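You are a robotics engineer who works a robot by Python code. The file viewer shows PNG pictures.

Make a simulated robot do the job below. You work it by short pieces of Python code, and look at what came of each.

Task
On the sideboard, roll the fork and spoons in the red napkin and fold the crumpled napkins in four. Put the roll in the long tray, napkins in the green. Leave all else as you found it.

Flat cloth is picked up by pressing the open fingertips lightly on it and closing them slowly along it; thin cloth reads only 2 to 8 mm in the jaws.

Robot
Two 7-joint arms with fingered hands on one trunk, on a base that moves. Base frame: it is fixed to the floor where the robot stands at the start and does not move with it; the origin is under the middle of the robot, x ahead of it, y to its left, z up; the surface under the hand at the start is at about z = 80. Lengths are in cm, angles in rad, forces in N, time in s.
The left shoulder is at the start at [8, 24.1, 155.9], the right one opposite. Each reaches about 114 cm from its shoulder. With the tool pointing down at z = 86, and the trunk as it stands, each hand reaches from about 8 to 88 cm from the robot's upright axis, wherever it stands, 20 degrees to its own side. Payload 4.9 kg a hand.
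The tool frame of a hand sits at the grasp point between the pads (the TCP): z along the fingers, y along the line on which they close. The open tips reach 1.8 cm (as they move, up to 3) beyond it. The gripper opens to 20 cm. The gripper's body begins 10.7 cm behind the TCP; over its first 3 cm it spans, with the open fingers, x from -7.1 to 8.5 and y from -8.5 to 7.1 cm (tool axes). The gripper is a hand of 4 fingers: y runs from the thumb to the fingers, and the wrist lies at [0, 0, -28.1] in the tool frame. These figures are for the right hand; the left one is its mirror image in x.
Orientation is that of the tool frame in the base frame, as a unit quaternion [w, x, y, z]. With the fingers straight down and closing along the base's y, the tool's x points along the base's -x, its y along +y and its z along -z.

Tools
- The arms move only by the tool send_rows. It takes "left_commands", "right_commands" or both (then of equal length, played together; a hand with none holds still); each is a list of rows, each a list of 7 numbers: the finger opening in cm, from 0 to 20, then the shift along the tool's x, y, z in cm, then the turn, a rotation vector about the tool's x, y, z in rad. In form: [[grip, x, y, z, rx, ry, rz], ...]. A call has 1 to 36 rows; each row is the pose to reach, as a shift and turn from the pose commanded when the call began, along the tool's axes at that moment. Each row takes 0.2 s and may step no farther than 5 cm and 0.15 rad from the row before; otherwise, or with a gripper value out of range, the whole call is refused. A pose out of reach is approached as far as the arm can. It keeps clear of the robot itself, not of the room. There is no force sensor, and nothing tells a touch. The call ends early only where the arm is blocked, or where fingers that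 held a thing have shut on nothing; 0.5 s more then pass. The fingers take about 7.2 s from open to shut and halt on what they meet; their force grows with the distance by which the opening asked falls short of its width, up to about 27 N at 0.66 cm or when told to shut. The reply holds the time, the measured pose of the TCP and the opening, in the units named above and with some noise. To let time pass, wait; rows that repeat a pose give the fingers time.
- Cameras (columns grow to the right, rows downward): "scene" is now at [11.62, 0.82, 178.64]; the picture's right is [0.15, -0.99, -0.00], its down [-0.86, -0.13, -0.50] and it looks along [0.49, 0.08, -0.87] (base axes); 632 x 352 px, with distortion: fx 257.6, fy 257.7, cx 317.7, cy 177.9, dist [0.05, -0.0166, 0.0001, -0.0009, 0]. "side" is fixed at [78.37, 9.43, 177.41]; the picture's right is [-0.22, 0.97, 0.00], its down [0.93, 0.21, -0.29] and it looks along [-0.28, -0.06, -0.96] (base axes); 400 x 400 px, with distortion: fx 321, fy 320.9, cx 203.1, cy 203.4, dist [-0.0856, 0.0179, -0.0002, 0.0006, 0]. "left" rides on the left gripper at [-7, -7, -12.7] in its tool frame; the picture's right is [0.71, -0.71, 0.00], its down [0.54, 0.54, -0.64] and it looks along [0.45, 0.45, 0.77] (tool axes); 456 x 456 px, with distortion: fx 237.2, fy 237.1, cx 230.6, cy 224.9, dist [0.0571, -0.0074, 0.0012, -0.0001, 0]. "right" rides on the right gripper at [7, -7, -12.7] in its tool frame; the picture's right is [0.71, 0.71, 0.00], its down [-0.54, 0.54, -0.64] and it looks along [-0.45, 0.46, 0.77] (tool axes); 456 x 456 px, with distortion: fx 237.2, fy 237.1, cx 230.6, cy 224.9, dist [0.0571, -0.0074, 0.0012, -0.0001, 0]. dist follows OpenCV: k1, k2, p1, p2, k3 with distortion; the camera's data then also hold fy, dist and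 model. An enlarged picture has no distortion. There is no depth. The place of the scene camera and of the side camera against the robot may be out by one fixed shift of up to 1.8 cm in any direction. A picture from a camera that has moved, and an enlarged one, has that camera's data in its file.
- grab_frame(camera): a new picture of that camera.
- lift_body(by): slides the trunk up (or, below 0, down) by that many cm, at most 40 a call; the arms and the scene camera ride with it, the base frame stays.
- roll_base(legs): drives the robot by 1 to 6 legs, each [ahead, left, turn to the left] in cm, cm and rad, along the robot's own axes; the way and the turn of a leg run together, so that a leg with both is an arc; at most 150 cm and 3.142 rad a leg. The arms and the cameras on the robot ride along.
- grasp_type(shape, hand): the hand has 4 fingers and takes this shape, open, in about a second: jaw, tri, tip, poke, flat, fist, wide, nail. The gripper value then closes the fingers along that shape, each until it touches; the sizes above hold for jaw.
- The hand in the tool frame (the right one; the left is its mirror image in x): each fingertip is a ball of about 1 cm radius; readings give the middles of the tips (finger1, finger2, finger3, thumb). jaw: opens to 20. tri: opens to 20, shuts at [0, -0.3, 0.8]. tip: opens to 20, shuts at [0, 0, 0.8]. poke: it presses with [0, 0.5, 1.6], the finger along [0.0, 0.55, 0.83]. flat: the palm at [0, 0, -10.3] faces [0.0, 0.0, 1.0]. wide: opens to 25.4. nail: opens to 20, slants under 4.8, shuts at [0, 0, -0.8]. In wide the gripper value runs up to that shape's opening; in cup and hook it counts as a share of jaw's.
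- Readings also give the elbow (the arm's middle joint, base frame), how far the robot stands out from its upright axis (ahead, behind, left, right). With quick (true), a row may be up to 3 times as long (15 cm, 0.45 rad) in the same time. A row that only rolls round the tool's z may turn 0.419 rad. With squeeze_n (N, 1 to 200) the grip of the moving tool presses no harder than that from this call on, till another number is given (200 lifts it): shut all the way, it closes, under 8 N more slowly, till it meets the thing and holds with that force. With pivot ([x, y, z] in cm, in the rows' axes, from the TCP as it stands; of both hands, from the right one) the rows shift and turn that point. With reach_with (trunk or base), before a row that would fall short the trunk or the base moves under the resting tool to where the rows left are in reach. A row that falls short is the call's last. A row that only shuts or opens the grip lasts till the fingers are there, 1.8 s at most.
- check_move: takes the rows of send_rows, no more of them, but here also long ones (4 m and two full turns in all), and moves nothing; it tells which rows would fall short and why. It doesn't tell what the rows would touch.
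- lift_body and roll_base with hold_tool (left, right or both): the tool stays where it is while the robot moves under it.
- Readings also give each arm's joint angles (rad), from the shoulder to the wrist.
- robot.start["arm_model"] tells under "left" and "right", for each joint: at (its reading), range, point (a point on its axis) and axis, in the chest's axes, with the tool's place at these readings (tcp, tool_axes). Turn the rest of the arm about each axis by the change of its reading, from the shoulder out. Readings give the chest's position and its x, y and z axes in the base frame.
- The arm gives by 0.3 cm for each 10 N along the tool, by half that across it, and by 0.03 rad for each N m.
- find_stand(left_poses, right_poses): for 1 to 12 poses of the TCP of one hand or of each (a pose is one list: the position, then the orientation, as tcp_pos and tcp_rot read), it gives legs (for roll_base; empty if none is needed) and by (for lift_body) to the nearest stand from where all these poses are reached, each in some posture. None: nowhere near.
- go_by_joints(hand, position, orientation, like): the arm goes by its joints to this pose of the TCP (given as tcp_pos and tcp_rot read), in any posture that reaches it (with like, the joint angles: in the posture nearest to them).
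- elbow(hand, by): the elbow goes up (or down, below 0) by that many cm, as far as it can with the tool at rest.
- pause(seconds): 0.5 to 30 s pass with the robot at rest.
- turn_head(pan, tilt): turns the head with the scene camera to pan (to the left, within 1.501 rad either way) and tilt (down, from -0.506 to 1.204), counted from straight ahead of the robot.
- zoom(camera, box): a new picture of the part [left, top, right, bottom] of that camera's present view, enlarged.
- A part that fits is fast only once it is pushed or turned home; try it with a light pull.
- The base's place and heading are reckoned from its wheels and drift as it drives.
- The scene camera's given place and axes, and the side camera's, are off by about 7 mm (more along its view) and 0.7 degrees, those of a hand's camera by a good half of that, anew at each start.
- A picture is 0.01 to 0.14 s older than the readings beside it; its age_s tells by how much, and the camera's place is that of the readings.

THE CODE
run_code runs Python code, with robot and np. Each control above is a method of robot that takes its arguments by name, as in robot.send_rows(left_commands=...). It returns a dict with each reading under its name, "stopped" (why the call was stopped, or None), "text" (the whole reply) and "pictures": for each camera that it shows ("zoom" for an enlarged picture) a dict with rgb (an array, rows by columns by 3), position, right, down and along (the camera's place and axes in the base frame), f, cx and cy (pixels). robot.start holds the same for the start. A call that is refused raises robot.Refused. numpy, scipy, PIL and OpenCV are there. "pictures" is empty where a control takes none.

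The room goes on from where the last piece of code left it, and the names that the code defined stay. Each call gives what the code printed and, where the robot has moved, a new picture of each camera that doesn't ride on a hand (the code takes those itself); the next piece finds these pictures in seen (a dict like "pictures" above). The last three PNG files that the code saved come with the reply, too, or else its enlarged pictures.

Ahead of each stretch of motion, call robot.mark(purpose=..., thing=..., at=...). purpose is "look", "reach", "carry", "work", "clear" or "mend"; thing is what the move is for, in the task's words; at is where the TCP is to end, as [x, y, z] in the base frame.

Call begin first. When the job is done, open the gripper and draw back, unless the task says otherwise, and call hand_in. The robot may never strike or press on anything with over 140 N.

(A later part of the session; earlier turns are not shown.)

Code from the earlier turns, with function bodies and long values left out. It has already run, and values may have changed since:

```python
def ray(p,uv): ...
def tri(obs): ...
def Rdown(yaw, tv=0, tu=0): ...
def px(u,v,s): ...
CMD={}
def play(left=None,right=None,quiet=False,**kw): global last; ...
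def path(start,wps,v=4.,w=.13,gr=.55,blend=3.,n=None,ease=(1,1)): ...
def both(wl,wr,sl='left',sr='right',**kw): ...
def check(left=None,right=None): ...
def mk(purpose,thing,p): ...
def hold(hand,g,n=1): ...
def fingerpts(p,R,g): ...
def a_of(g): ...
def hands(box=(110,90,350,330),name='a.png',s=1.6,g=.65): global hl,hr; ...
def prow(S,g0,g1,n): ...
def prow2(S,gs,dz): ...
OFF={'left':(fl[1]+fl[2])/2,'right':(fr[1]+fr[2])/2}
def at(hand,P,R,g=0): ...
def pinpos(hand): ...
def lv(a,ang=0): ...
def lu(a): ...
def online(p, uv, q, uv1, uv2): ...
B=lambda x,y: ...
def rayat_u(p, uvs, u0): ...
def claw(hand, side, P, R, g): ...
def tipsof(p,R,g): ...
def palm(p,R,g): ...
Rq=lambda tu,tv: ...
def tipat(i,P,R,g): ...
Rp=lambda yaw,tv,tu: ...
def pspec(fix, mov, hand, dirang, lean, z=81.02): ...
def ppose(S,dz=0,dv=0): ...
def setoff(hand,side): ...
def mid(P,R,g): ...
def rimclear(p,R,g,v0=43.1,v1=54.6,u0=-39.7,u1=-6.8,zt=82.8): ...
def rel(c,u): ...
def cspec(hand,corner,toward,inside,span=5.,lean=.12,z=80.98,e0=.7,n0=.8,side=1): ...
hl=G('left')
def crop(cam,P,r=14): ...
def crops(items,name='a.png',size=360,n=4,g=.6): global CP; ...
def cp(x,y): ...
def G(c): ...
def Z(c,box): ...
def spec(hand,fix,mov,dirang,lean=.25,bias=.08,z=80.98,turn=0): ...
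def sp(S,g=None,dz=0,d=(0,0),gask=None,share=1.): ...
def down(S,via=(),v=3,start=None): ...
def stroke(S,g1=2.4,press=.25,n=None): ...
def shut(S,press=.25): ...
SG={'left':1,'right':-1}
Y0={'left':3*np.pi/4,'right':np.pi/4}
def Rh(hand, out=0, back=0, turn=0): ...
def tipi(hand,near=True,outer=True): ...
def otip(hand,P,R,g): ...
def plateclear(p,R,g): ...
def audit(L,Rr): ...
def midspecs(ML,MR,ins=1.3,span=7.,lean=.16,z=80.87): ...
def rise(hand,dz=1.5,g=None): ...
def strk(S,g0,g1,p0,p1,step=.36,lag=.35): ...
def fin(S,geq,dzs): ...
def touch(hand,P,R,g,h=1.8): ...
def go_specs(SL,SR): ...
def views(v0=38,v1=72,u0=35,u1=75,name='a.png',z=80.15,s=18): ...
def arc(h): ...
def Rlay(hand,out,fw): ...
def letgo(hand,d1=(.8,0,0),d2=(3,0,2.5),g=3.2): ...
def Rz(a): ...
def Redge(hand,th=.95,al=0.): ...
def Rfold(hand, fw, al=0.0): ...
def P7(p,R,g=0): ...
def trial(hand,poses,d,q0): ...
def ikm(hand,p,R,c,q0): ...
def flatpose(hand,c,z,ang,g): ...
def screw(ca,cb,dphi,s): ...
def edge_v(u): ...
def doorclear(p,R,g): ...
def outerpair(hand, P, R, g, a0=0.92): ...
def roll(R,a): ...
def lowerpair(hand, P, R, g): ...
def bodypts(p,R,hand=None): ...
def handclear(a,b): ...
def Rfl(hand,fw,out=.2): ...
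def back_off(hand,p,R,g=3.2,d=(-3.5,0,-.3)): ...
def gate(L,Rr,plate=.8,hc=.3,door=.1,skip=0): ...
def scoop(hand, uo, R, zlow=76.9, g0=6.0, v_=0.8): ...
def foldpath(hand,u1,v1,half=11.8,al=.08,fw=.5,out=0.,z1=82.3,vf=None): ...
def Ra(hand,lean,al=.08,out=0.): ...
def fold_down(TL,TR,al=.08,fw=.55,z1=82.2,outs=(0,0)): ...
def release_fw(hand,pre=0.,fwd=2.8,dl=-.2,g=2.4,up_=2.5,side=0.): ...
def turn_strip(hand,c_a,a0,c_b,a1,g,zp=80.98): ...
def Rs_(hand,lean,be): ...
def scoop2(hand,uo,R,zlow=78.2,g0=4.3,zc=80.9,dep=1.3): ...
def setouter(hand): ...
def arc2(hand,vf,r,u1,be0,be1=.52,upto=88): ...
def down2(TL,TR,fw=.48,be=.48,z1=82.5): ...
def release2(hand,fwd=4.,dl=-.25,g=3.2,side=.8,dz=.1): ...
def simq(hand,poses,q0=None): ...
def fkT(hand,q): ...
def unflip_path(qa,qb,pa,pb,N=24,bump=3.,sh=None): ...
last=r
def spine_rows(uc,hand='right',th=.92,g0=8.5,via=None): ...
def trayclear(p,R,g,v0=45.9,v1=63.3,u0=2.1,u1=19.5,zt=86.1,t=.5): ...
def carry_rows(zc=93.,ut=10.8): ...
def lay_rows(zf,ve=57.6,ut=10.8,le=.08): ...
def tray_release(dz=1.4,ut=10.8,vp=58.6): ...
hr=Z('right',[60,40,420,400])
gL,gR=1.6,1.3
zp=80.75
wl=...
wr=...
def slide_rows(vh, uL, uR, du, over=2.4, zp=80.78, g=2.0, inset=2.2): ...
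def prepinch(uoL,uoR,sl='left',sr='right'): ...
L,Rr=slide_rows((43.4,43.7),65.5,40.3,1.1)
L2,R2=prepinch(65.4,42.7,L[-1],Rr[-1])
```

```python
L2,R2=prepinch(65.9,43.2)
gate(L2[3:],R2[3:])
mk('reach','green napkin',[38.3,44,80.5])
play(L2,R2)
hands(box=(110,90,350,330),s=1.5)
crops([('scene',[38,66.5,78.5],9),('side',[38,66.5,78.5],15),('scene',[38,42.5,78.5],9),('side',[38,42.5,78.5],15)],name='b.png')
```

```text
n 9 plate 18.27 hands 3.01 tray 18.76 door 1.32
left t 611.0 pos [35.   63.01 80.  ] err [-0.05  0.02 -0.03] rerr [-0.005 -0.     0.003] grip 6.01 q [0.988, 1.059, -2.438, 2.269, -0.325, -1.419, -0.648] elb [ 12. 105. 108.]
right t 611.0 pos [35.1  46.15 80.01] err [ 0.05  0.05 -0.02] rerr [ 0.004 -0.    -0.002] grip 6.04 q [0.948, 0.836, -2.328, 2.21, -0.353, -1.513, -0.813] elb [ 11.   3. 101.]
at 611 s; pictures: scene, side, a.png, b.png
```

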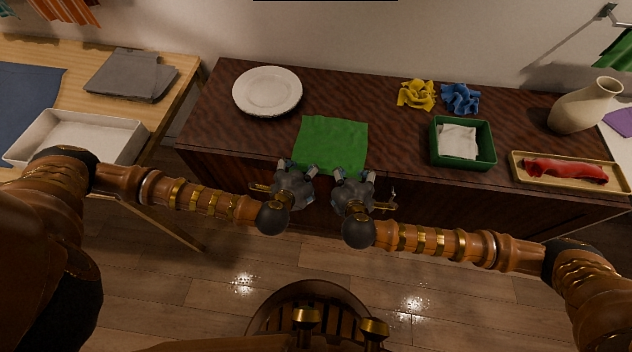

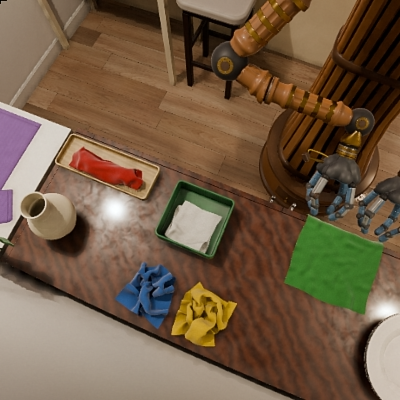

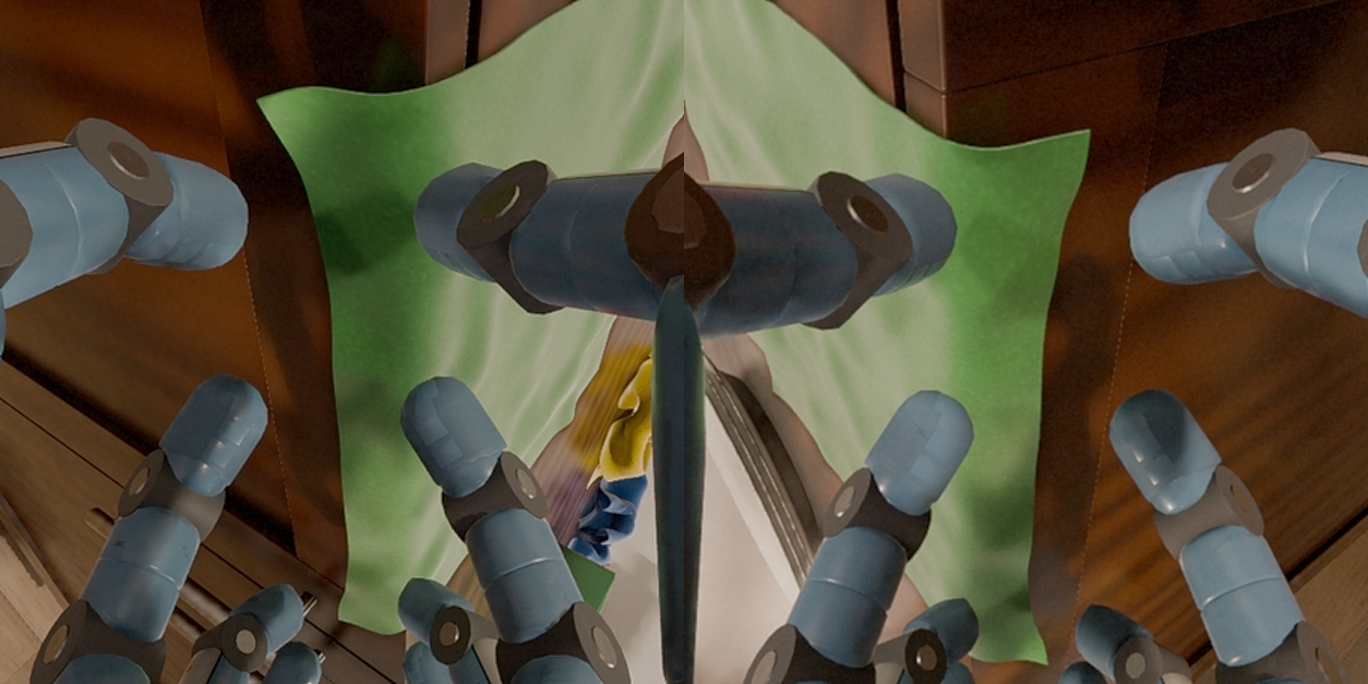

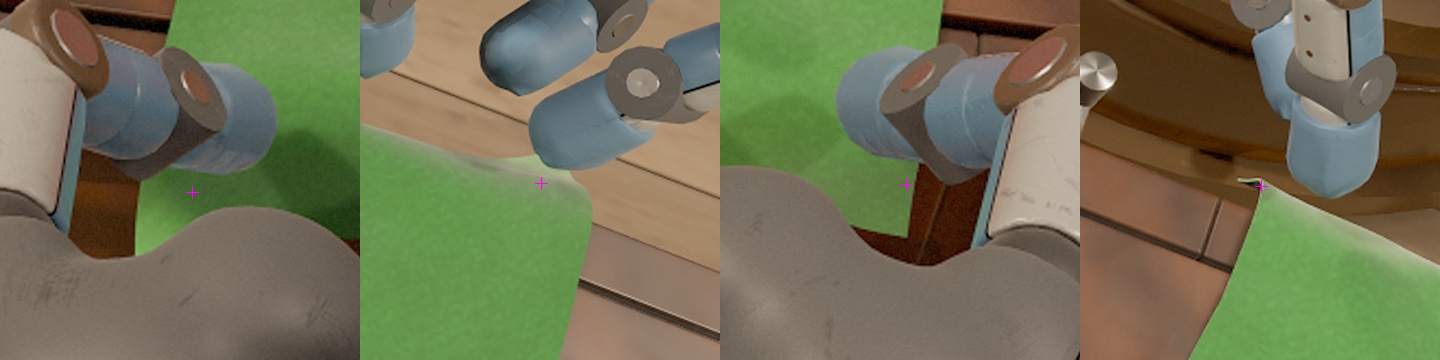

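```python
W_=684
print('L',tri([(hl,px(258,100,1.5)),(hr,px(1046-W_,664,1.5))]))
print('R',tri([(hr,px(1090-W_,130,1.5)),(hl,px(340,620,1.5)),cp(908,237),cp(1239,181)]))
# hem under the lower tips
def onv(p,uv,v):
    o,d=ray(p,uv);return (o+d*(v-o[0])/d[0]).round(2)
for v in(37.3,38,38.6):
    print(v,onv(hl,px(310,210,1.5),v),onv(hl,px(330,340,1.5),v),onv(hl,px(341,480,1.5),v),'|',onv(hr,px(1068-W_,215,1.5),v),onv(hr,px(1046-W_,340,1.5),v),onv(hr,px(1040-W_,480,1.5),v))
```

```text
L (array([36.36, 67.75, 77.13]), [0.13, 0.13])
R (array([37.5 , 42.21, 76.99]), [0.05, 0.17, 0.12, 0.03])
37.3 [37.3  64.68 77.34] [37.3  60.51 77.68] [37.3  53.86 77.7 ] | [37.3  44.13 77.65] [37.3  47.88 78.05] [37.3  54.22 77.83]
38 [38.   64.14 76.71] [38.   59.71 77.07] [38.   52.66 77.09] | [38.   44.67 77.01] [38.   48.65 77.43] [38.  55.4 77.2]
38.6 [38.6  63.68 76.17] [38.6  59.04 76.55] [38.6  51.64 76.57] | [38.6  45.13 76.46] [38.6  49.32 76.9 ] [38.6  56.41 76.66]
at 611 s; pictures: none, as the robot has not moved
```

```python
def upperpair(hand,P,R,g):
    dn=Rdown(Y0[hand]).T@np.array([-1.,0,0]);return (np.array(P,float)-R@(-a_of(g)*dn+[0,0,.8]),R,g)
UO={'left':66.1,'right':43.2};W={};S={};C3={}
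for h in UO:
    R=Redge(h,.84,.03);g=8.;uc=UO[h]-SG[h]*(a_of(g)-.2);ev=edge_v(UO[h])
    W[h]=[upperpair(h,[ev+.6,uc,81.9],R,g),upperpair(h,[ev+2.3,uc,81.5],R,g),upperpair(h,[ev+2.3,uc,80.8],R,g)]
    S[h]=[upperpair(h,[ev+3.55,uc,80.8],R,g)]
a_=both(W['left'],W['right'],v=[1.2,1.,.45],blend=.6,ease=(.5,.5));b_=both(S['left'],S['right'],sl=a_[0][-1],sr=a_[1][-1],v=.5,ease=(.5,.5))
L=a_[0]+b_[0];Rr=a_[1]+b_[1]
audit(L,Rr);check(L,Rr)
for h,X in(('left',L),('right',Rr)):
    for P in X:
        F=fingerpts(*P);T=np.array([F[i*25][0] for i in range(4)]);T=T[np.argsort(T[:,2])]
        lo=[k for k in range(4) if F[k*25][0][2]<79.5]
        dl=min(min(edge_v(x[1])-x[0]-r if x[2]<80 else 9 for x,r in F[k*25:k*25+25]) for k in lo)
        dh=min(np.hypot(np.hypot(x[1]-38.5,max(0,x[2]-76.8)),max(0,35.3-x[0]))-r-.6 for x,r in F)
        print(h,T[0].round(1),T[3].round(1),round(dl,2),round(dh,2),round(min(x[2]-r for x,r in F if x[0]>39),2))
```

```text
n 12 plate 18.59 hands 1.68 green tray L/R 36.03 19.87 lowest 74.33 74.33
every row is in reach
left fingertips at the last pose, as now bent (base frame): [[49.0, 58.2, 76.1], [48.0, 52.8, 76.1], [51.6, 52.0, 80.3], [52.6, 57.5, 80.2]]
right fingertips at the last pose, as now bent (base frame): [[45.6, 36.5, 76.1], [46.3, 42.0, 76.0], [50.0, 41.5, 80.2], [49.3, 35.9, 80.3]]
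Traceback (most recent call last):
  File "code256", line 18, in <module>
    print(h,T[0].round(1),T[3].round(1),round(dl,2),round(dh,2),round(min(x[2]-r for x,r in F if x[0]>39),2))
                                                                      ~~~^^^^^^^^^^^^^^^^^^^^^^^^^^^^^^^^
ValueError: min() iterable argument is empty
at 611 s; pictures: scene, side
```

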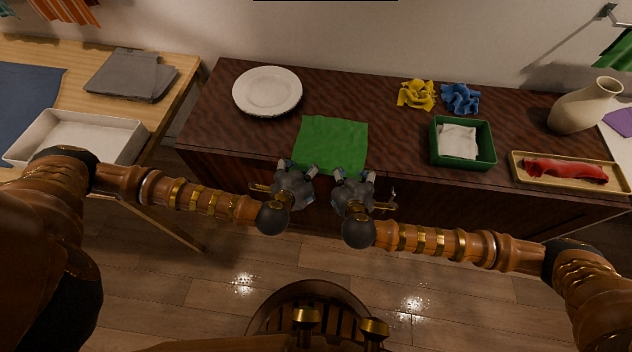

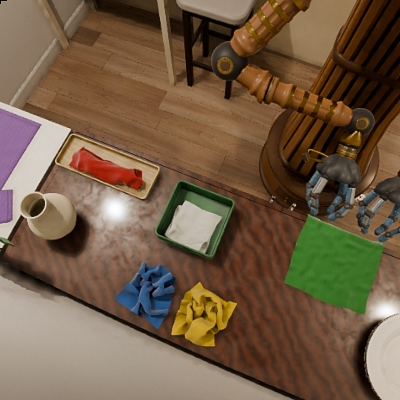

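```python
def lowinfo(X):
    for P in X:
        F=fingerpts(*P);T=np.array([F[i*25][0] for i in range(4)]);T=T[np.argsort(T[:,2])]
        lo=[k for k in range(4) if F[k*25][0][2]<79.5]
        dl=min([9]+[edge_v(x[1])-x[0]-r for k in lo for x,r in F[k*25:k*25+25] if x[2]<80])
        dh=min(np.hypot(np.hypot(x[1]-38.5,max(0,x[2]-76.8)),max(0,35.3-x[0]))-r-.6 for x,r in F)
        print(T[0].round(1),T[3].round(1),'door',round(dl,2),'handle',round(dh,2),'g',round(P[2],1))
lowinfo(L);print();lowinfo(Rr)
```

```text
[34.3 66.  77.2] [37.5 59.9 81.8] door 3.78 handle 18.66 g 6.3
[34.6 66.1 77. ] [38.1 59.7 81.9] door 3.53 handle 18.33 g 6.8
[34.8 66.3 76.8] [38.8 59.5 81.9] door 3.29 handle 17.98 g 7.3
[35.  66.4 76.7] [39.4 59.3 81.9] door 3.06 handle 17.65 g 7.9
[35.6 59.4 76.5] [40.5 66.3 81.7] door 2.29 handle 17.39 g 8.0
[36.5 59.4 76.2] [41.4 66.3 81.4] door 1.39 handle 17.18 g 8.0
[36.6 59.4 75.7] [41.5 66.3 81. ] door 1.31 handle 17.15 g 8.0
[36.6 59.4 75.5] [41.5 66.3 80.8] door 1.31 handle 17.14 g 8.0
[36.8 59.4 75.5] [41.7 66.3 80.8] door 1.11 handle 17.1 g 8.0
[37.2 59.4 75.5] [42.1 66.3 80.8] door 0.68 handle 17.01 g 8.0
[37.6 59.4 75.5] [42.6 66.3 80.8] door 0.24 handle 16.92 g 8.0
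[37.8 59.4 75.5] [42.8 66.3 80.8] door 0.06 handle 16.89 g 8.0

[34.4 43.2 77.2] [37.5 49.2 81.8] door 4.02 handle 2.49 g 6.3
[34.7 43.1 77. ] [38.2 49.5 81.9] door 3.7 handle 2.24 g 6.8
[35.  43.  76.8] [39.  49.8 81.9] door 3.39 handle 2.0 g 7.3
[35.3 42.9 76.7] [39.7 50.  81.9] door 3.09 handle 1.76 g 7.9
[36.1 42.9 76.5] [40.8 43.  81.7] door 2.3 handle 1.28 g 8.0
[37.  42.9 76.2] [41.7 43.  81.4] door 1.4 handle 0.85 g 8.0
[37.1 42.9 75.7] [41.8 43.  81. ] door 1.32 handle 0.83 g 8.0
[37.1 42.9 75.5] [41.8 43.  80.8] door 1.32 handle 0.83 g 8.0
[37.3 42.9 75.5] [42.  43.  80.8] door 1.12 handle 0.78 g 8.0
[37.7 42.9 75.5] [42.4 43.  80.8] door 0.68 handle 0.64 g 8.0
[38.1 42.9 75.5] [42.9 43.  80.8] door 0.25 handle 0.51 g 8.0
[38.3 42.9 75.5] [43.  43.  80.8] door 0.07 handle 0.45 g 8.0
at 611 s; pictures: none, as the robot has not moved
```

```python
for h in UO:
    R=Redge(h,.82,.03);g=8.2;uc=UO[h]-SG[h]*(a_of(g)-.2)+(.2 if h=='right' else 0);ev=edge_v(UO[h])
    W[h]=[upperpair(h,[ev+.5,uc,81.6],R,g),upperpair(h,[ev+2.3,uc,81.4],R,g),upperpair(h,[ev+2.3,uc,80.8],R,g)]
    S[h]=[upperpair(h,[ev+3.55,uc,80.8],R,g)]
a_=both(W['left'],W['right'],v=[1.2,1.,.45],blend=.4,ease=(.5,.5));b_=both(S['left'],S['right'],sl=a_[0][-1],sr=a_[1][-1],v=.5,ease=(.5,.5))
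L=a_[0]+b_[0];Rr=a_[1]+b_[1];audit(L,Rr);lowinfo([L[-1],Rr[-1]])
mk('work','green napkin',Rr[-1][0])
play(L,Rr)
hands(box=(110,90,350,330),s=1.5)
views(32,68,35,73,s=16,name='b.png')
```

```text
n 12 plate 18.55 hands 1.26 green tray L/R 35.9 20.08 lowest 74.37 74.37
[37.6 59.2 75.5] [42.8 66.3 80.8] door 0.26 handle 16.82 g 8.2
[38.1 43.1 75.5] [43.  43.2 80.8] door 0.26 handle 0.7 g 8.2
left t 613.7 pos [39.49 62.73 78.91] err [-0.12 -0.06  0.2 ] rerr [-0.009 -0.014 -0.001] grip 8.23 q [0.937, 1.052, -2.292, 2.183, -0.126, -1.377, -0.7] elb [ 14. 103. 108.]
right t 613.7 pos [39.76 46.75 78.92] err [-0.13  0.04  0.21] rerr [ 0.004 -0.006 -0.003] grip 8.23 q [0.894, 0.796, -2.147, 2.115, -0.176, -1.487, -0.899] elb [ 12.   5. 100.]
at 614 s; pictures: scene, side, a.png, b.png
```

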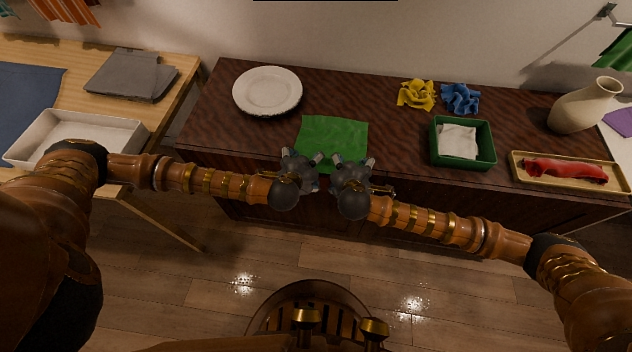

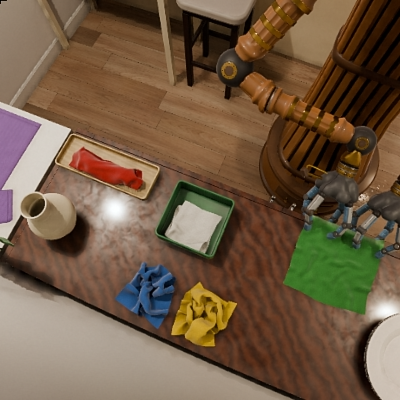

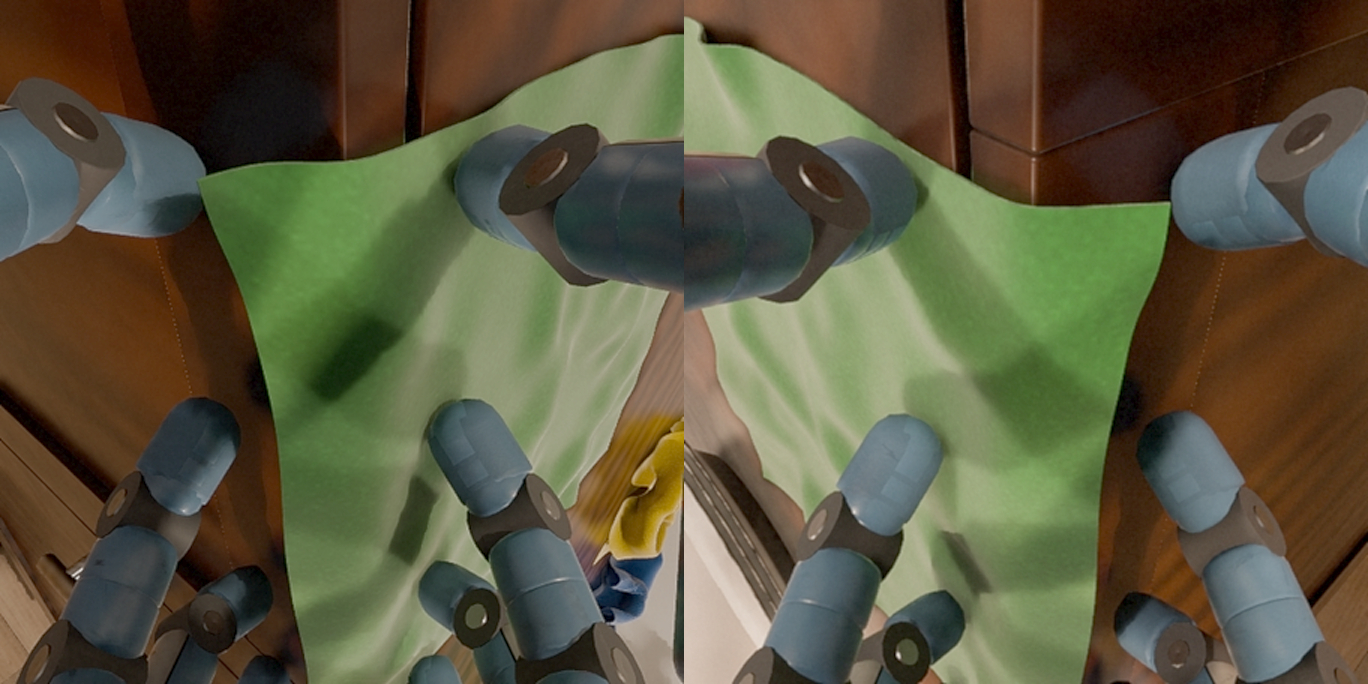

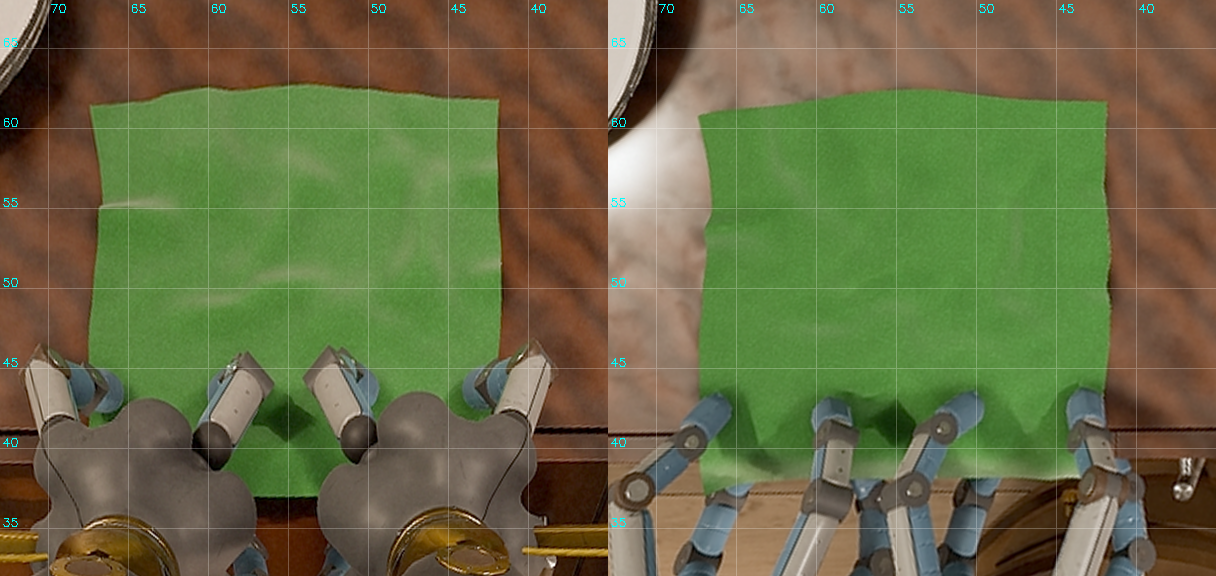

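```python
sc=Z('scene',[305,150,345,185]);sd=crop('side',[38,55,78.5],22)
def hemz(p,uv,v): return onv(p,uv,v)
for v in(37,37.5,38,38.5):
    print(v,onv(hl,px(200,181,1.5),v),onv(hl,px(262,360,1.5),v),onv(hl,px(285,520,1.5),v),'|',onv(hr,px(1169-W_,203,1.5),v),onv(hr,px(1128-W_,350,1.5),v),onv(hr,px(1100-W_,520,1.5),v))
S_=G('scene');D_=G('side');print(S_['position'],D_['position'])
for z in (77,77.5,78,78.5,79):
    a=np.array([36.95,55,80.15]);o=S_['position'];b=np.array([38.2,55,80.15]);o2=D_['position']
    print(z,(o+(a-o)*(z-o[2])/(a[2]-o[2])).round(2),(o2+(b-o2)*(z-o2[2])/(b[2]-o2[2])).round(2))
```

```text
37 [37.   67.49 77.92] [37.   64.01 79.04] [37.   58.83 79.17] | [37.   41.68 79.06] [37.   44.33 79.6 ] [37.   49.08 79.75]
37.5 [37.5  67.08 77.2 ] [37.5  63.34 78.4 ] [37.5  57.76 78.54] | [37.5  42.12 78.33] [37.5  45.   78.91] [37.5  50.16 79.08]
38 [38.   66.67 76.48] [38.   62.66 77.76] [38.   56.69 77.92] | [38.   42.55 77.59] [38.   45.66 78.22] [38.   51.24 78.4 ]
38.5 [38.5  66.26 75.75] [38.5  61.99 77.13] [38.5  55.63 77.29] | [38.5  42.98 76.85] [38.5  46.33 77.53] [38.5  52.32 77.72]
[ -7.12615233  51.34166869 154.83981547] [ 75.11219683  22.67955201 176.87774824]
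77 [38.81 55.15 77.  ] [37.   56.05 77.  ]
77.5 [38.51 55.13 77.5 ] [37.19 55.89 77.5 ]
78 [38.22 55.11 78.  ] [37.38 55.72 78.  ]
78.5 [37.92 55.08 78.5 ] [37.57 55.55 78.5 ]
79 [37.63 55.06 79.  ] [37.76 55.38 79.  ]
at 614 s; pictures: 1326_zoom.png, 1328_zoom.png
```

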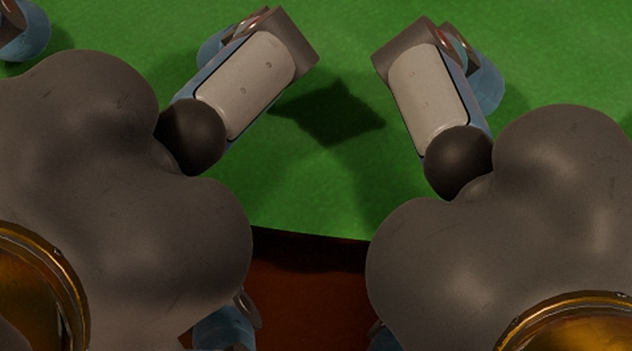

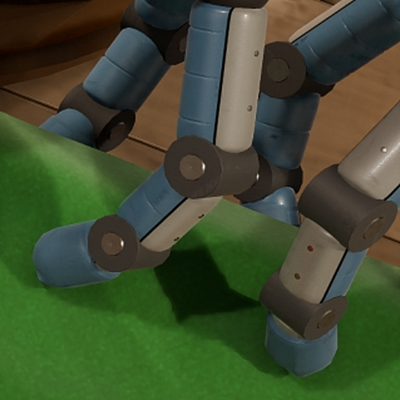

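```python
UO={'left':66.0,'right':43.1}
for h in UO:
    R=Redge(h,.92,.06);uo=UO[h];ev=edge_v(uo)
    W[h]=[otip(h,[ev-1.25,uo,76.6],Redge(h,.86,.04),7.6),otip(h,[ev-1.2,uo,78.5],R,4.4),mid([ev-1.15,uo-SG[h]*.92,80.6],R,2.6)]
L,Rr=both(W['left'],W['right'],v=1.,blend=.5,ease=(0,0))
lowinfo(L[::2]);lowinfo(Rr[::2]);audit(L,Rr)
mk('reach','green napkin',Rr[-1][0])
play(L,Rr,squeeze_n=8,quiet=True)
play(hold('left',0,2),hold('right',0,2),squeeze_n=8)
for h in UO: OFF[h]=np.array(last[h+'_fingertips']).mean(0);print(last[h+'_fingertips'],pinpos(h).round(2))
hands(box=(110,90,350,330),s=1.5)
```

```text
[37.8 66.1 76.4] [42.1 59.1 81.6] door 0.26 handle 16.89 g 7.7
[37.9 66.  77.1] [41.5 59.7 81.9] door 0.22 handle 17.43 g 6.7
[37.9 66.  77.7] [41.  60.4 82. ] door 0.2 handle 18.08 g 5.6
[37.9 66.  78.3] [40.5 61.2 82. ] door 0.21 handle 18.74 g 4.6
[37.3 62.4 78.9] [39.9 66.2 82. ] door 0.56 handle 19.72 g 3.6
[36.9 63.5 79.3] [39.  66.6 81.9] door 1.03 handle 20.84 g 2.6
[38.1 43.1 76.4] [42.4 50.1 81.6] door 0.26 handle 0.67 g 7.7
[38.2 43.1 77.1] [41.8 49.4 81.9] door 0.22 handle 0.73 g 6.7
[38.2 43.1 77.7] [41.3 48.7 82. ] door 0.2 handle 0.84 g 5.6
[38.2 43.1 78.3] [40.7 47.9 82. ] door 0.21 handle 1.03 g 4.6
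[37.8 42.8 78.9] [40.2 42.9 82. ] door 0.57 handle 1.12 g 3.6
[37.3 42.3 79.3] [39.3 42.5 81.9] door 1.05 handle 1.23 g 2.6
n 11 plate 19.15 hands 1.48 green tray L/R 35.97 19.69 lowest 75.18 75.18
left t 618.8 pos [37.24 65.14 81.07] err [-0.08  0.02 -0.01] rerr [-0.004 -0.002  0.003] grip 0.0 q [1.014, 1.1, -2.398, 2.269, -0.281, -1.382, -0.654] elb [ 11. 106. 110.]
right t 618.8 pos [37.6  43.96 81.07] err [ 0.   -0.02 -0.01] rerr [ 0.002  0.005 -0.005] grip 0.0 q [0.99, 0.86, -2.283, 2.217, -0.304, -1.48, -0.846] elb [ 10.   2. 102.]
[[-1.25, 0.21, 1.4], [-0.06, 1.19, 1.13], [1.07, -0.01, 1.41], [0.03, -0.91, 1.38]] [38.3  65.01 80.18]
[[1.3, 0.12, 1.11], [0.05, 1.11, 1.19], [-1.23, -0.18, 1.26], [0.03, -0.89, 0.91]] [38.45 44.03 80.36]
at 619 s; pictures: scene, side, a.png
```

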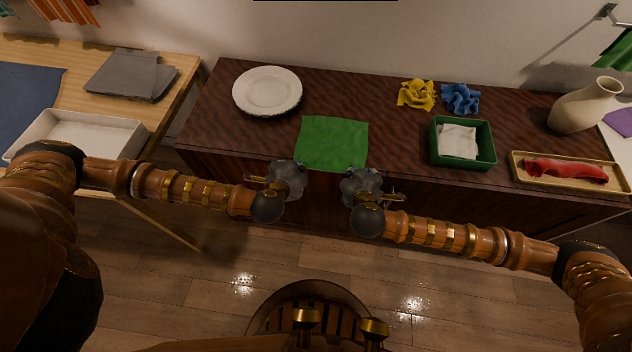

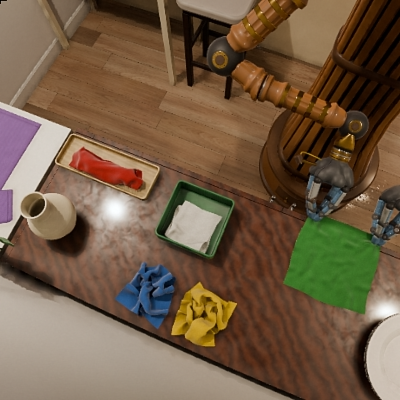

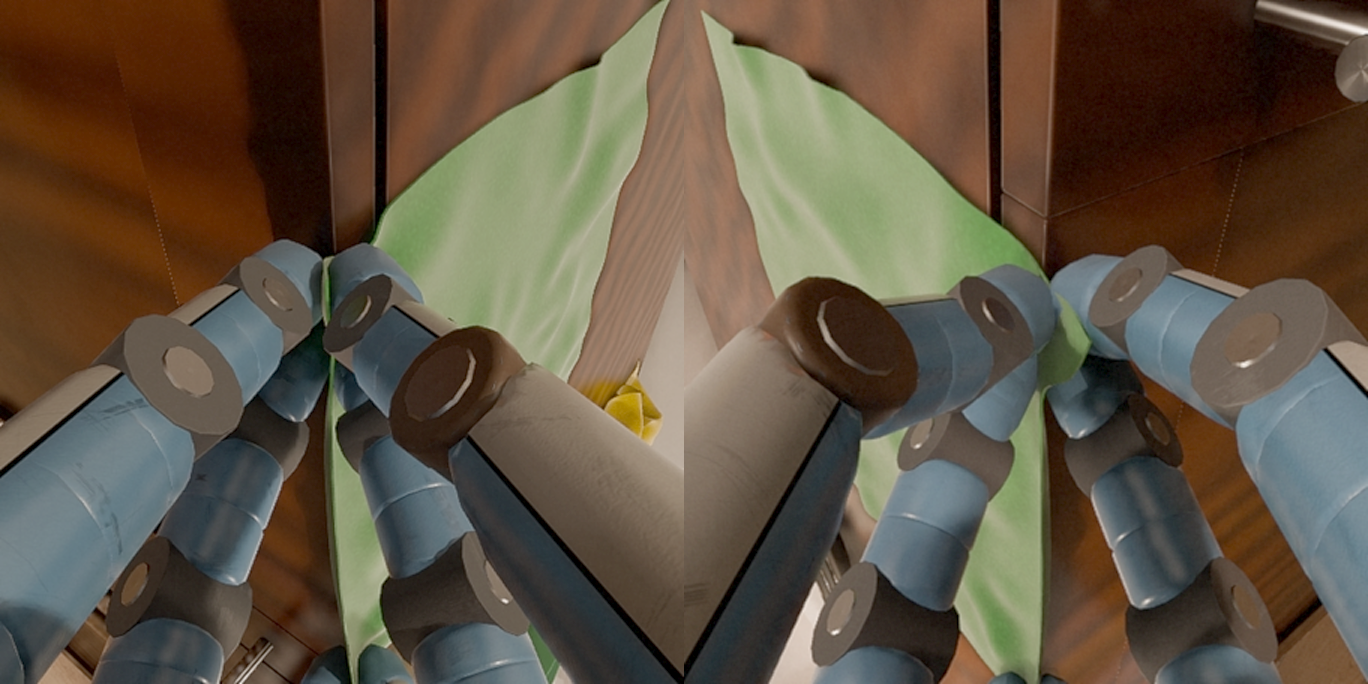

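```python
def arc1(vfar,al=.06,spread=.15):
    W=[]
    for h in('left','right'):
        P0=pinpos(h);u=P0[1]+SG[h]*spread
        W.append([at(h,[P0[0]-.9,P0[1],82.2],Ra(h,-.88,al),0),at(h,[vfar-21.3,u,86.2],Ra(h,-.72,al),0),at(h,[vfar-18,u,89.3],Ra(h,-.42,al),0),at(h,[vfar-11.8,u,90.5],Ra(h,.02,al),0)])
    return both(W[0],W[1],v=[1.,1.4,1.6,1.6],w=.11,blend=2,ease=(1,1))
L,Rr=arc1(57.3)
gate(L,Rr,door=-.3);check(L,Rr);print(simq('left',L)[::4],simq('right',Rr)[::4])
mk('work','green napkin',[55.2,44,82.2])
play(L,Rr,squeeze_n=8)
views(34,66,35,73,s=19)
```

```text
n 15 plate 15.49 hands 8.43 tray 20.26 door 0.54
every row is in reach
left fingertips at the last pose, as now bent (base frame): [[55.1, 57.6, 90.4], [54.8, 56.1, 90.7], [56.5, 55.8, 90.5], [56.7, 57.2, 90.5]]
right fingertips at the last pose, as now bent (base frame): [[51.1, 35.0, 90.5], [51.6, 36.3, 90.5], [53.4, 36.2, 90.4], [52.8, 34.9, 90.7]]
[[ 1.    1.1  -2.38  2.26 -0.26 -1.38 -0.67  0.  ]
 [ 1.    1.16 -2.28  2.38 -0.02 -1.44 -0.74  0.  ]
 [ 0.93  1.28 -1.93  2.33  0.65 -1.43 -0.92  0.  ]
 [ 0.78  1.33 -1.7   1.94  1.25 -1.47 -1.23  0.  ]] [[ 0.99  0.87 -2.28  2.21 -0.29 -1.47 -0.85  0.  ]
 [ 0.99  0.88 -2.16  2.33 -0.09 -1.57 -0.95  0.  ]
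 [ 0.86  0.89 -1.74  2.28  0.49 -1.73 -1.12  0.  ]
 [ 0.65  0.97 -1.41  1.91  0.99 -1.82 -1.28  0.  ]]
left t 622.5 pos [45.57 65.3  91.84] err [-0.09  0.04  0.02] rerr [-0.007 -0.002  0.002] grip 0.0 q [0.75, 1.358, -1.686, 1.855, 1.37, -1.48, -1.285] elb [ 24. 102. 123.]
right t 622.5 pos [45.56 43.88 91.68] err [-0.02  0.05  0.07] rerr [-0.003  0.001  0.003] grip 0.0 q [0.618, 1.108, -1.468, 1.817, 1.175, -1.737, -1.243] elb [ 25.   7. 114.]
at 623 s; pictures: scene, side, a.png
```

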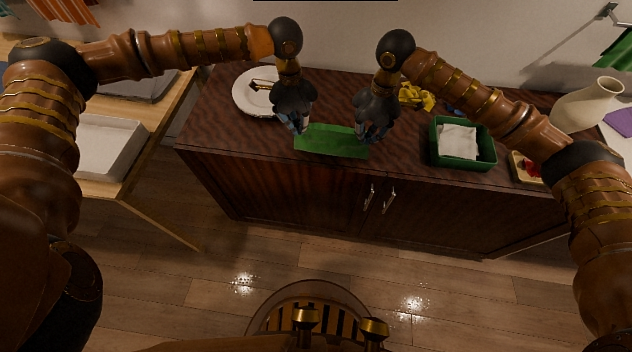

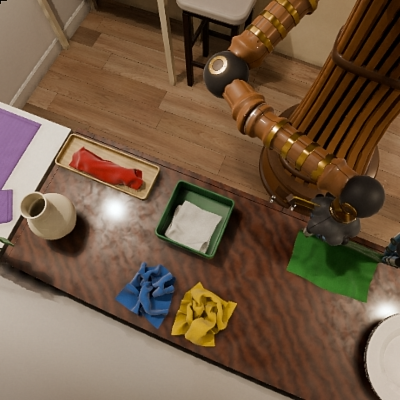

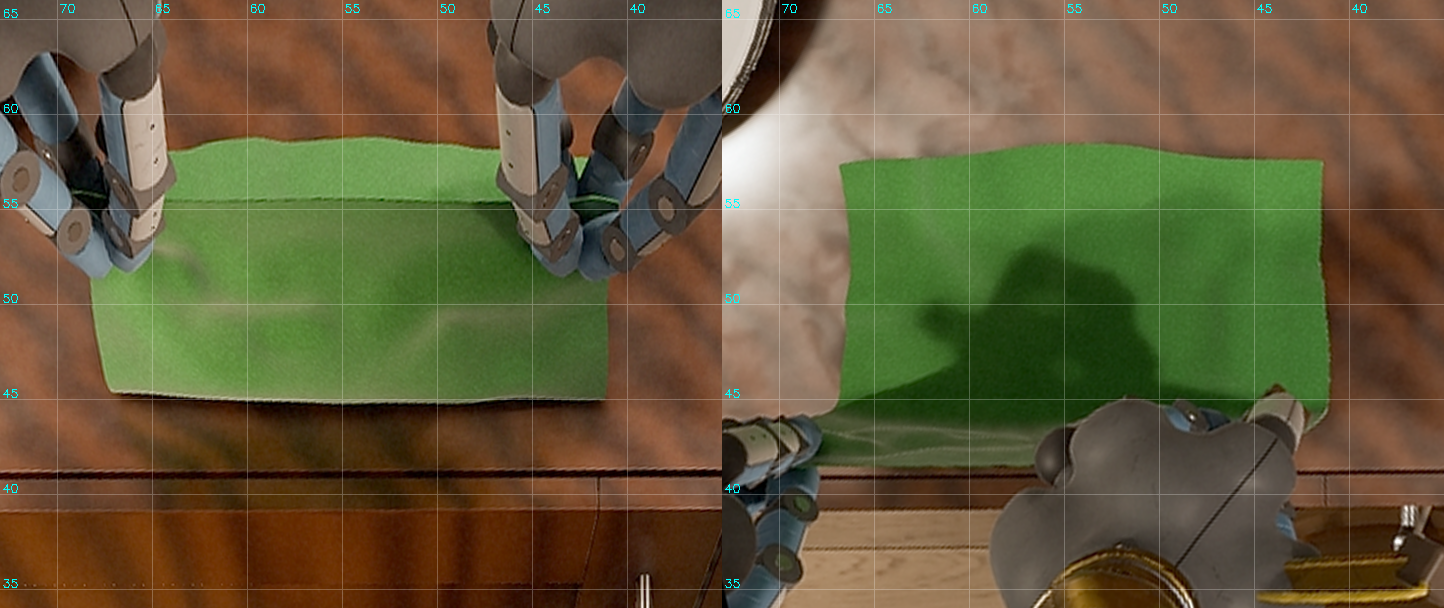

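```python
L,Rr=fold_down((55.2,64.6),(55.7,43.6),al=.06,fw=.45)
gate(L,Rr);check(L,Rr);print(simq('left',L)[-1],simq('right',Rr)[-1])
```

```text
n 12 plate 3.13 hands 8.45 tray 17.51 door 9
every row is in reach
left fingertips at the last pose, as now bent (base frame): [[64.7, 55.2, 82.6], [64.6, 53.8, 82.7], [66.0, 53.5, 81.8], [66.1, 55.0, 81.8]]
right fingertips at the last pose, as now bent (base frame): [[61.3, 32.9, 82.6], [61.7, 34.3, 82.5], [63.2, 34.2, 81.7], [62.9, 32.9, 82.1]]
[ 0.26  1.27 -1.62  0.76  1.66 -1.69 -1.86  0.  ] [ 0.15  1.19 -1.36  0.68  1.43 -1.77 -1.87  0.  ]
at 623 s; pictures: scene, side
```

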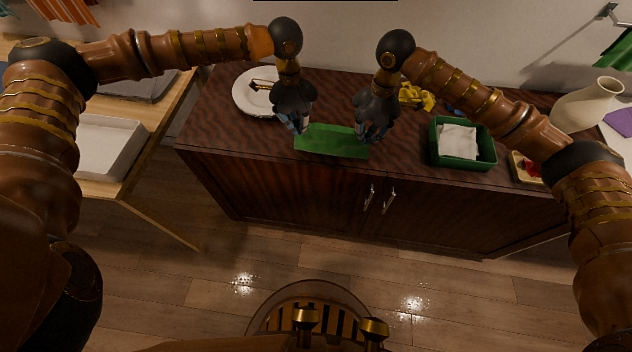

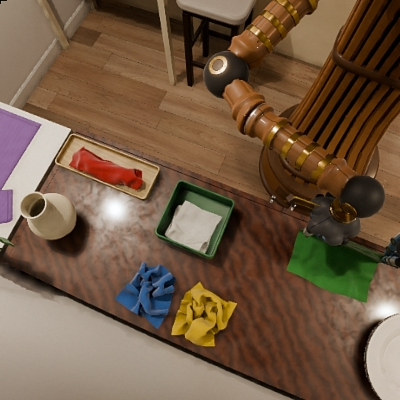

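```python
play(L,Rr,squeeze_n=8)
views(38,66,35,73,s=19)
hands(box=(110,90,350,330),s=1.3,name='b.png')
L,Rr=release_fw('left'),release_fw('right')
gate(L,Rr)
```

```text
left t 626.3 pos [55.91 64.74 83.33] err [ 0.02  0.01 -0.01] rerr [-0.002 -0.006 -0.003] grip 0.0 q [0.297, 1.272, -1.625, 0.831, 1.66, -1.679, -1.831] elb [ 31.  84. 120.]
right t 626.3 pos [56.26 43.55 83.22] err [ 0.02 -0.01  0.04] rerr [ 0.001 -0.004 -0.002] grip 0.0 q [0.182, 1.175, -1.347, 0.756, 1.414, -1.778, -1.82] elb [ 32.  23. 117.]
n 12 plate 1.84 hands 8.45 tray 17.06 door 9
at 626 s; pictures: scene, side, a.png, b.png
```

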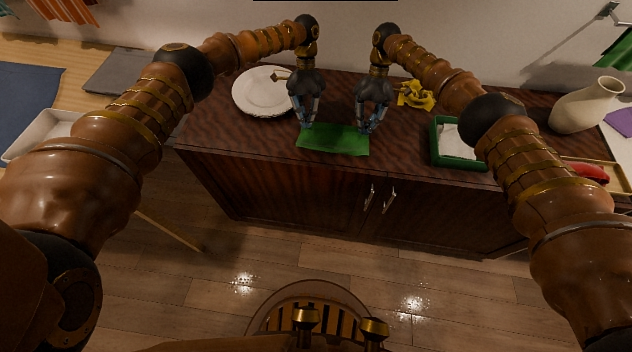

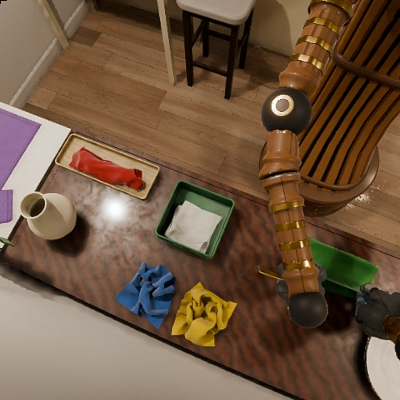

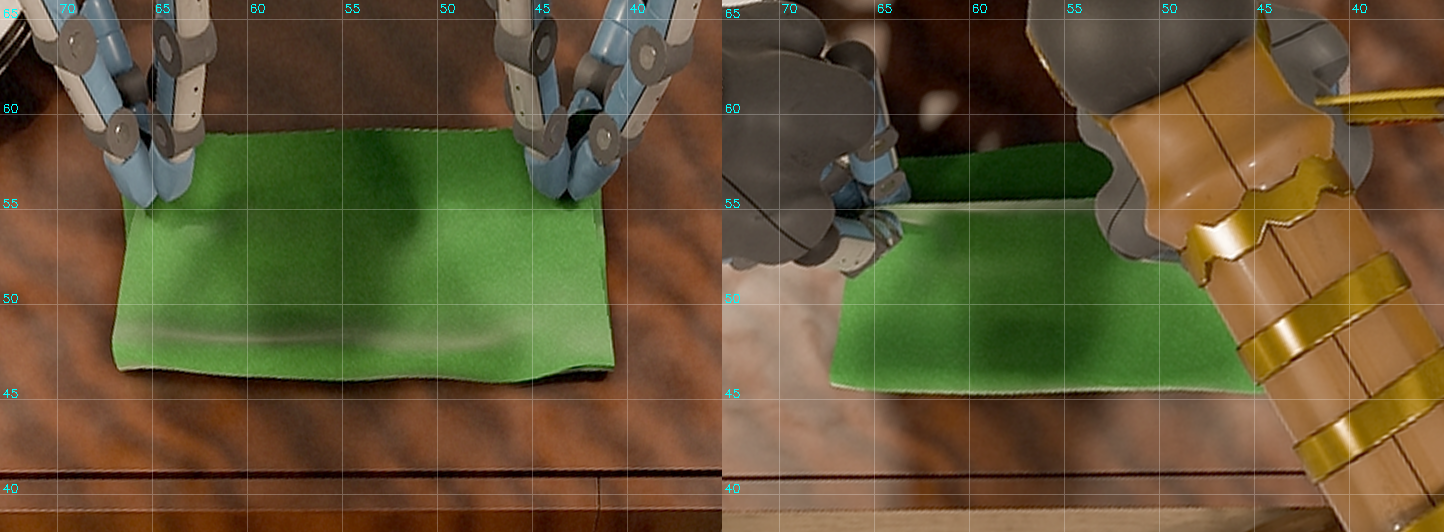

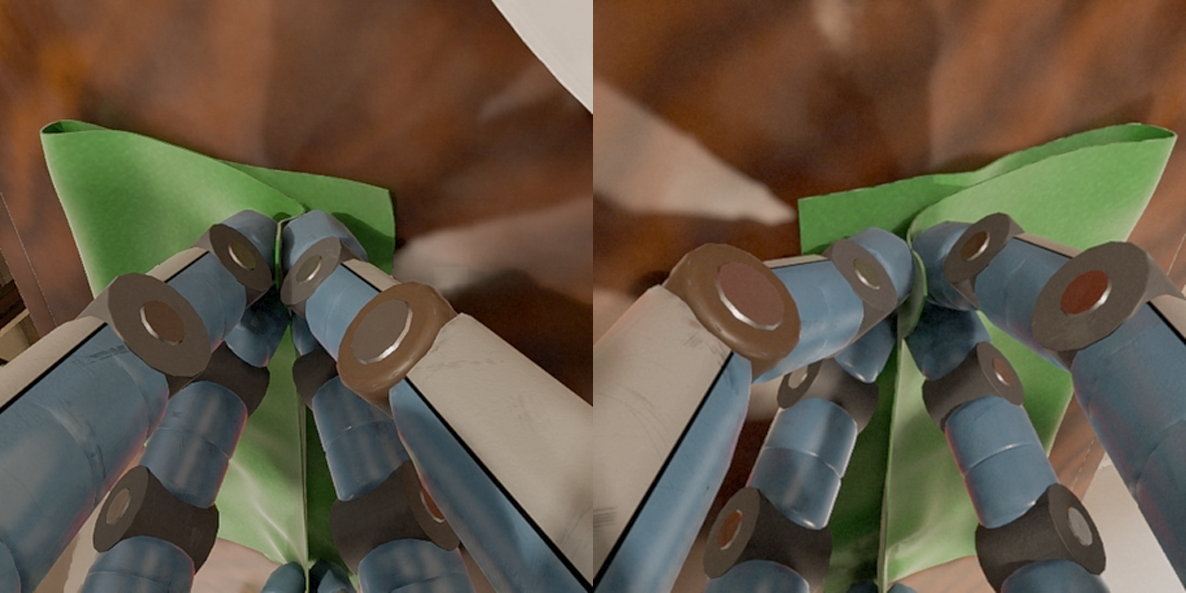

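```python
mk('clear','green napkin',[59,44,85])
play(L,Rr)
views(38,66,35,73,s=19)
```

```text
left t 629.6 pos [59.16 64.78 85.96] err [0.01 0.06 0.01] rerr [-0.002 -0.    -0.002] grip 2.46 q [0.386, 1.323, -1.637, 1.023, 1.587, -1.548, -1.738] elb [ 31.  88. 122.]
right t 629.6 pos [59.5  43.49 85.75] err [-0.03 -0.07 -0.02] rerr [0.004 0.005 0.   ] grip 2.42 q [0.274, 1.201, -1.379, 0.958, 1.349, -1.677, -1.731] elb [ 31.  20. 118.]
at 630 s; pictures: scene, side, a.png
```

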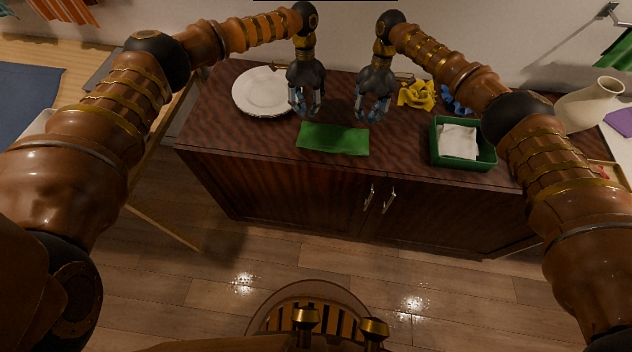

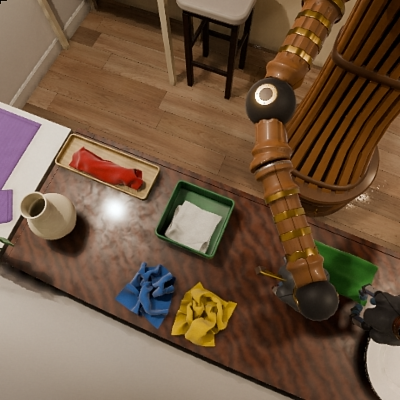

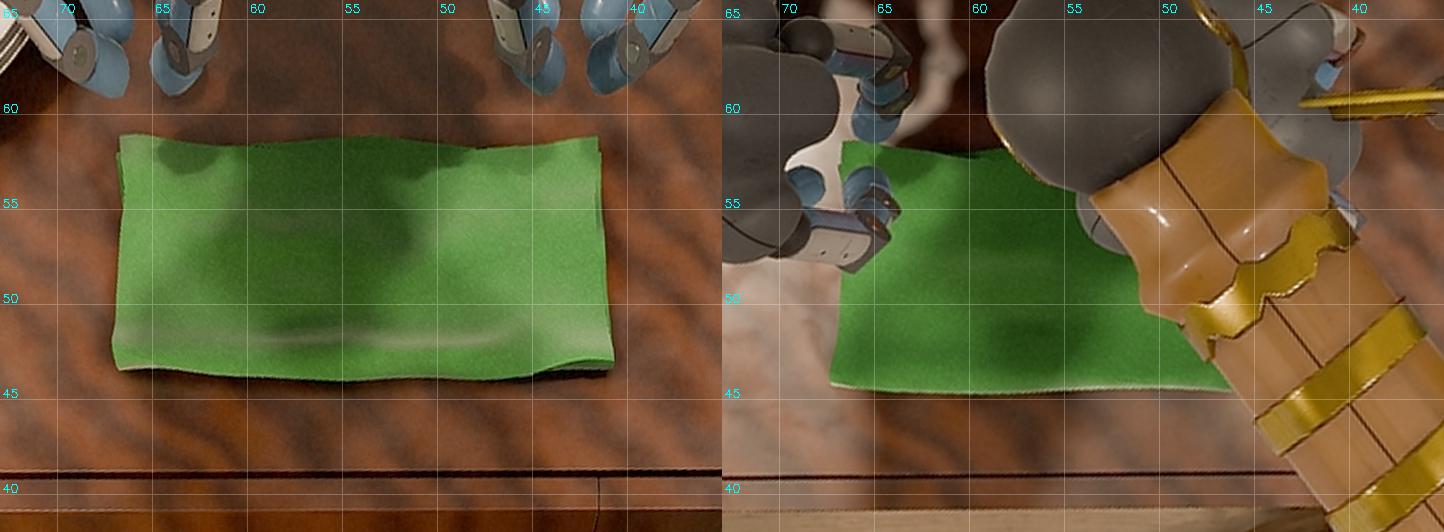

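```python
def turn_rows(c_a,ang0,c_b,g=11.3):
    a0=-np.pi/2+ang0;h='right';p0,R0,g0=CMD[h]
    c_a=np.array(c_a,float)
    w=[flatpose(h,p0[:2]+.55*(c_a-p0[:2]),85.5,a0*.55,g0+.55*(g-g0)),flatpose(h,c_a,83.3,a0,g),flatpose(h,c_a,82.0,a0,g),flatpose(h,c_a,80.98,a0,g)]
    d=path(h,w,v=[2,2,1,.45],w=.14,blend=1.,ease=(.5,1))
    c_b=np.array(c_b,float)
    w=[flatpose(h,c_a+(c_b-c_a)*np.array([sv_,su]),80.98,a0*(1-s),g) for s,sv_,su in[(.35,0,.4),(.7,.1,.8),(.95,.4,1),(1,1,1)]]
    t=path(d[-1],w,v=1.3,w=.11,blend=.5)
    pl=CMD['left']
    L=path('left',[(pl[0]+[-2.5,4,3.5],Rs_('left',0,.2),3.),mid([44,73,90],Rs_('left',-.4,.45),4.3)],v=2.2,blend=2,ease=(.5,1))
    return L,d,t
L,d_,t_=turn_rows((52.1,54.05),0.,(49.75,53.6))
gate(L,d_+t_);check(L+[L[-1]]*(len(d_+t_)-len(L)),d_+t_);print(len(L),len(d_),len(t_));print(simq('right',d_+t_)[::5],simq('left',L)[-1])
```

```text
n 39 plate 3.68 hands 8.17 tray 17.71 door 9
every row is in reach
left fingertips at the last pose, as now bent (base frame): [[54.7, 66.2, 88.7], [53.7, 63.5, 90.0], [56.5, 63.1, 91.2], [57.4, 65.7, 89.9]]
right fingertips at the last pose, as now bent (base frame): [[56.4, 43.2, 81.0], [56.8, 46.3, 81.0], [59.9, 45.7, 81.0], [59.3, 42.7, 81.0]]
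11 22 17
[[ 0.27  1.2  -1.38  0.96  1.34 -1.66 -1.68  0.  ]
 [ 0.35  1.14 -1.38  1.24  1.2  -1.62 -1.    0.  ]
 [ 0.34  1.08 -1.37  1.39  1.05 -1.65 -0.39  0.  ]
 [ 0.29  1.01 -1.32  1.41  0.97 -1.69  0.11  0.  ]
 [ 0.28  0.97 -1.32  1.38  0.93 -1.66  0.22  0.  ]
 [ 0.29  1.   -1.37  1.38  0.97 -1.63 -0.08  0.  ]
 [ 0.3   1.05 -1.45  1.39  1.04 -1.58 -0.59  0.  ]
 [ 0.32  1.1  -1.52  1.41  1.1  -1.54 -1.09  0.  ]] [ 1.32  1.15 -1.78  2.11  1.15 -1.03 -1.64  0.  ]
at 630 s; pictures: scene, side
```

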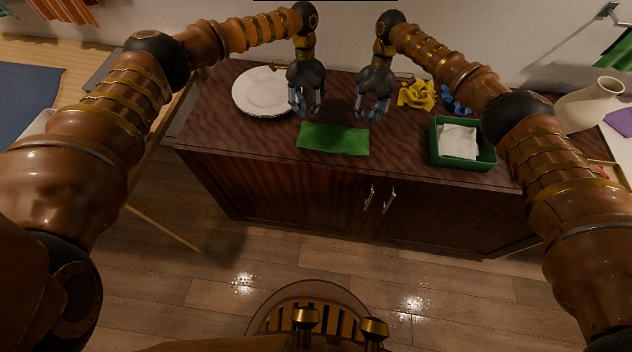

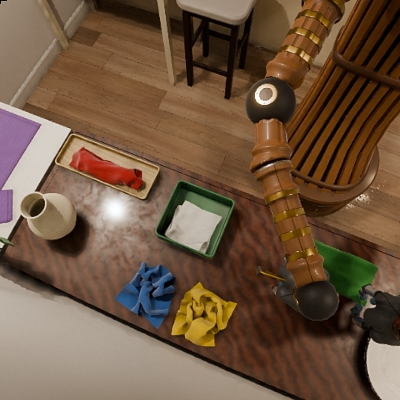

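```python
mk('reach','green napkin',[52.1,54.05,81.8])
play(L,d_,quiet=True)
mk('work','green napkin',[49.75,53.6,81.8])
play(None,t_)
views(32,68,38,70,s=20)
```

```text
right t 638.4 pos [49.74 53.67 82.04] err [-0.01  0.07  0.26] rerr [ 0.01  -0.002 -0.003] grip 11.27 q [0.351, 1.117, -1.564, 1.485, 1.117, -1.527, -1.197] elb [ 29.  17. 114.]
at 639 s; pictures: scene, side, a.png
```

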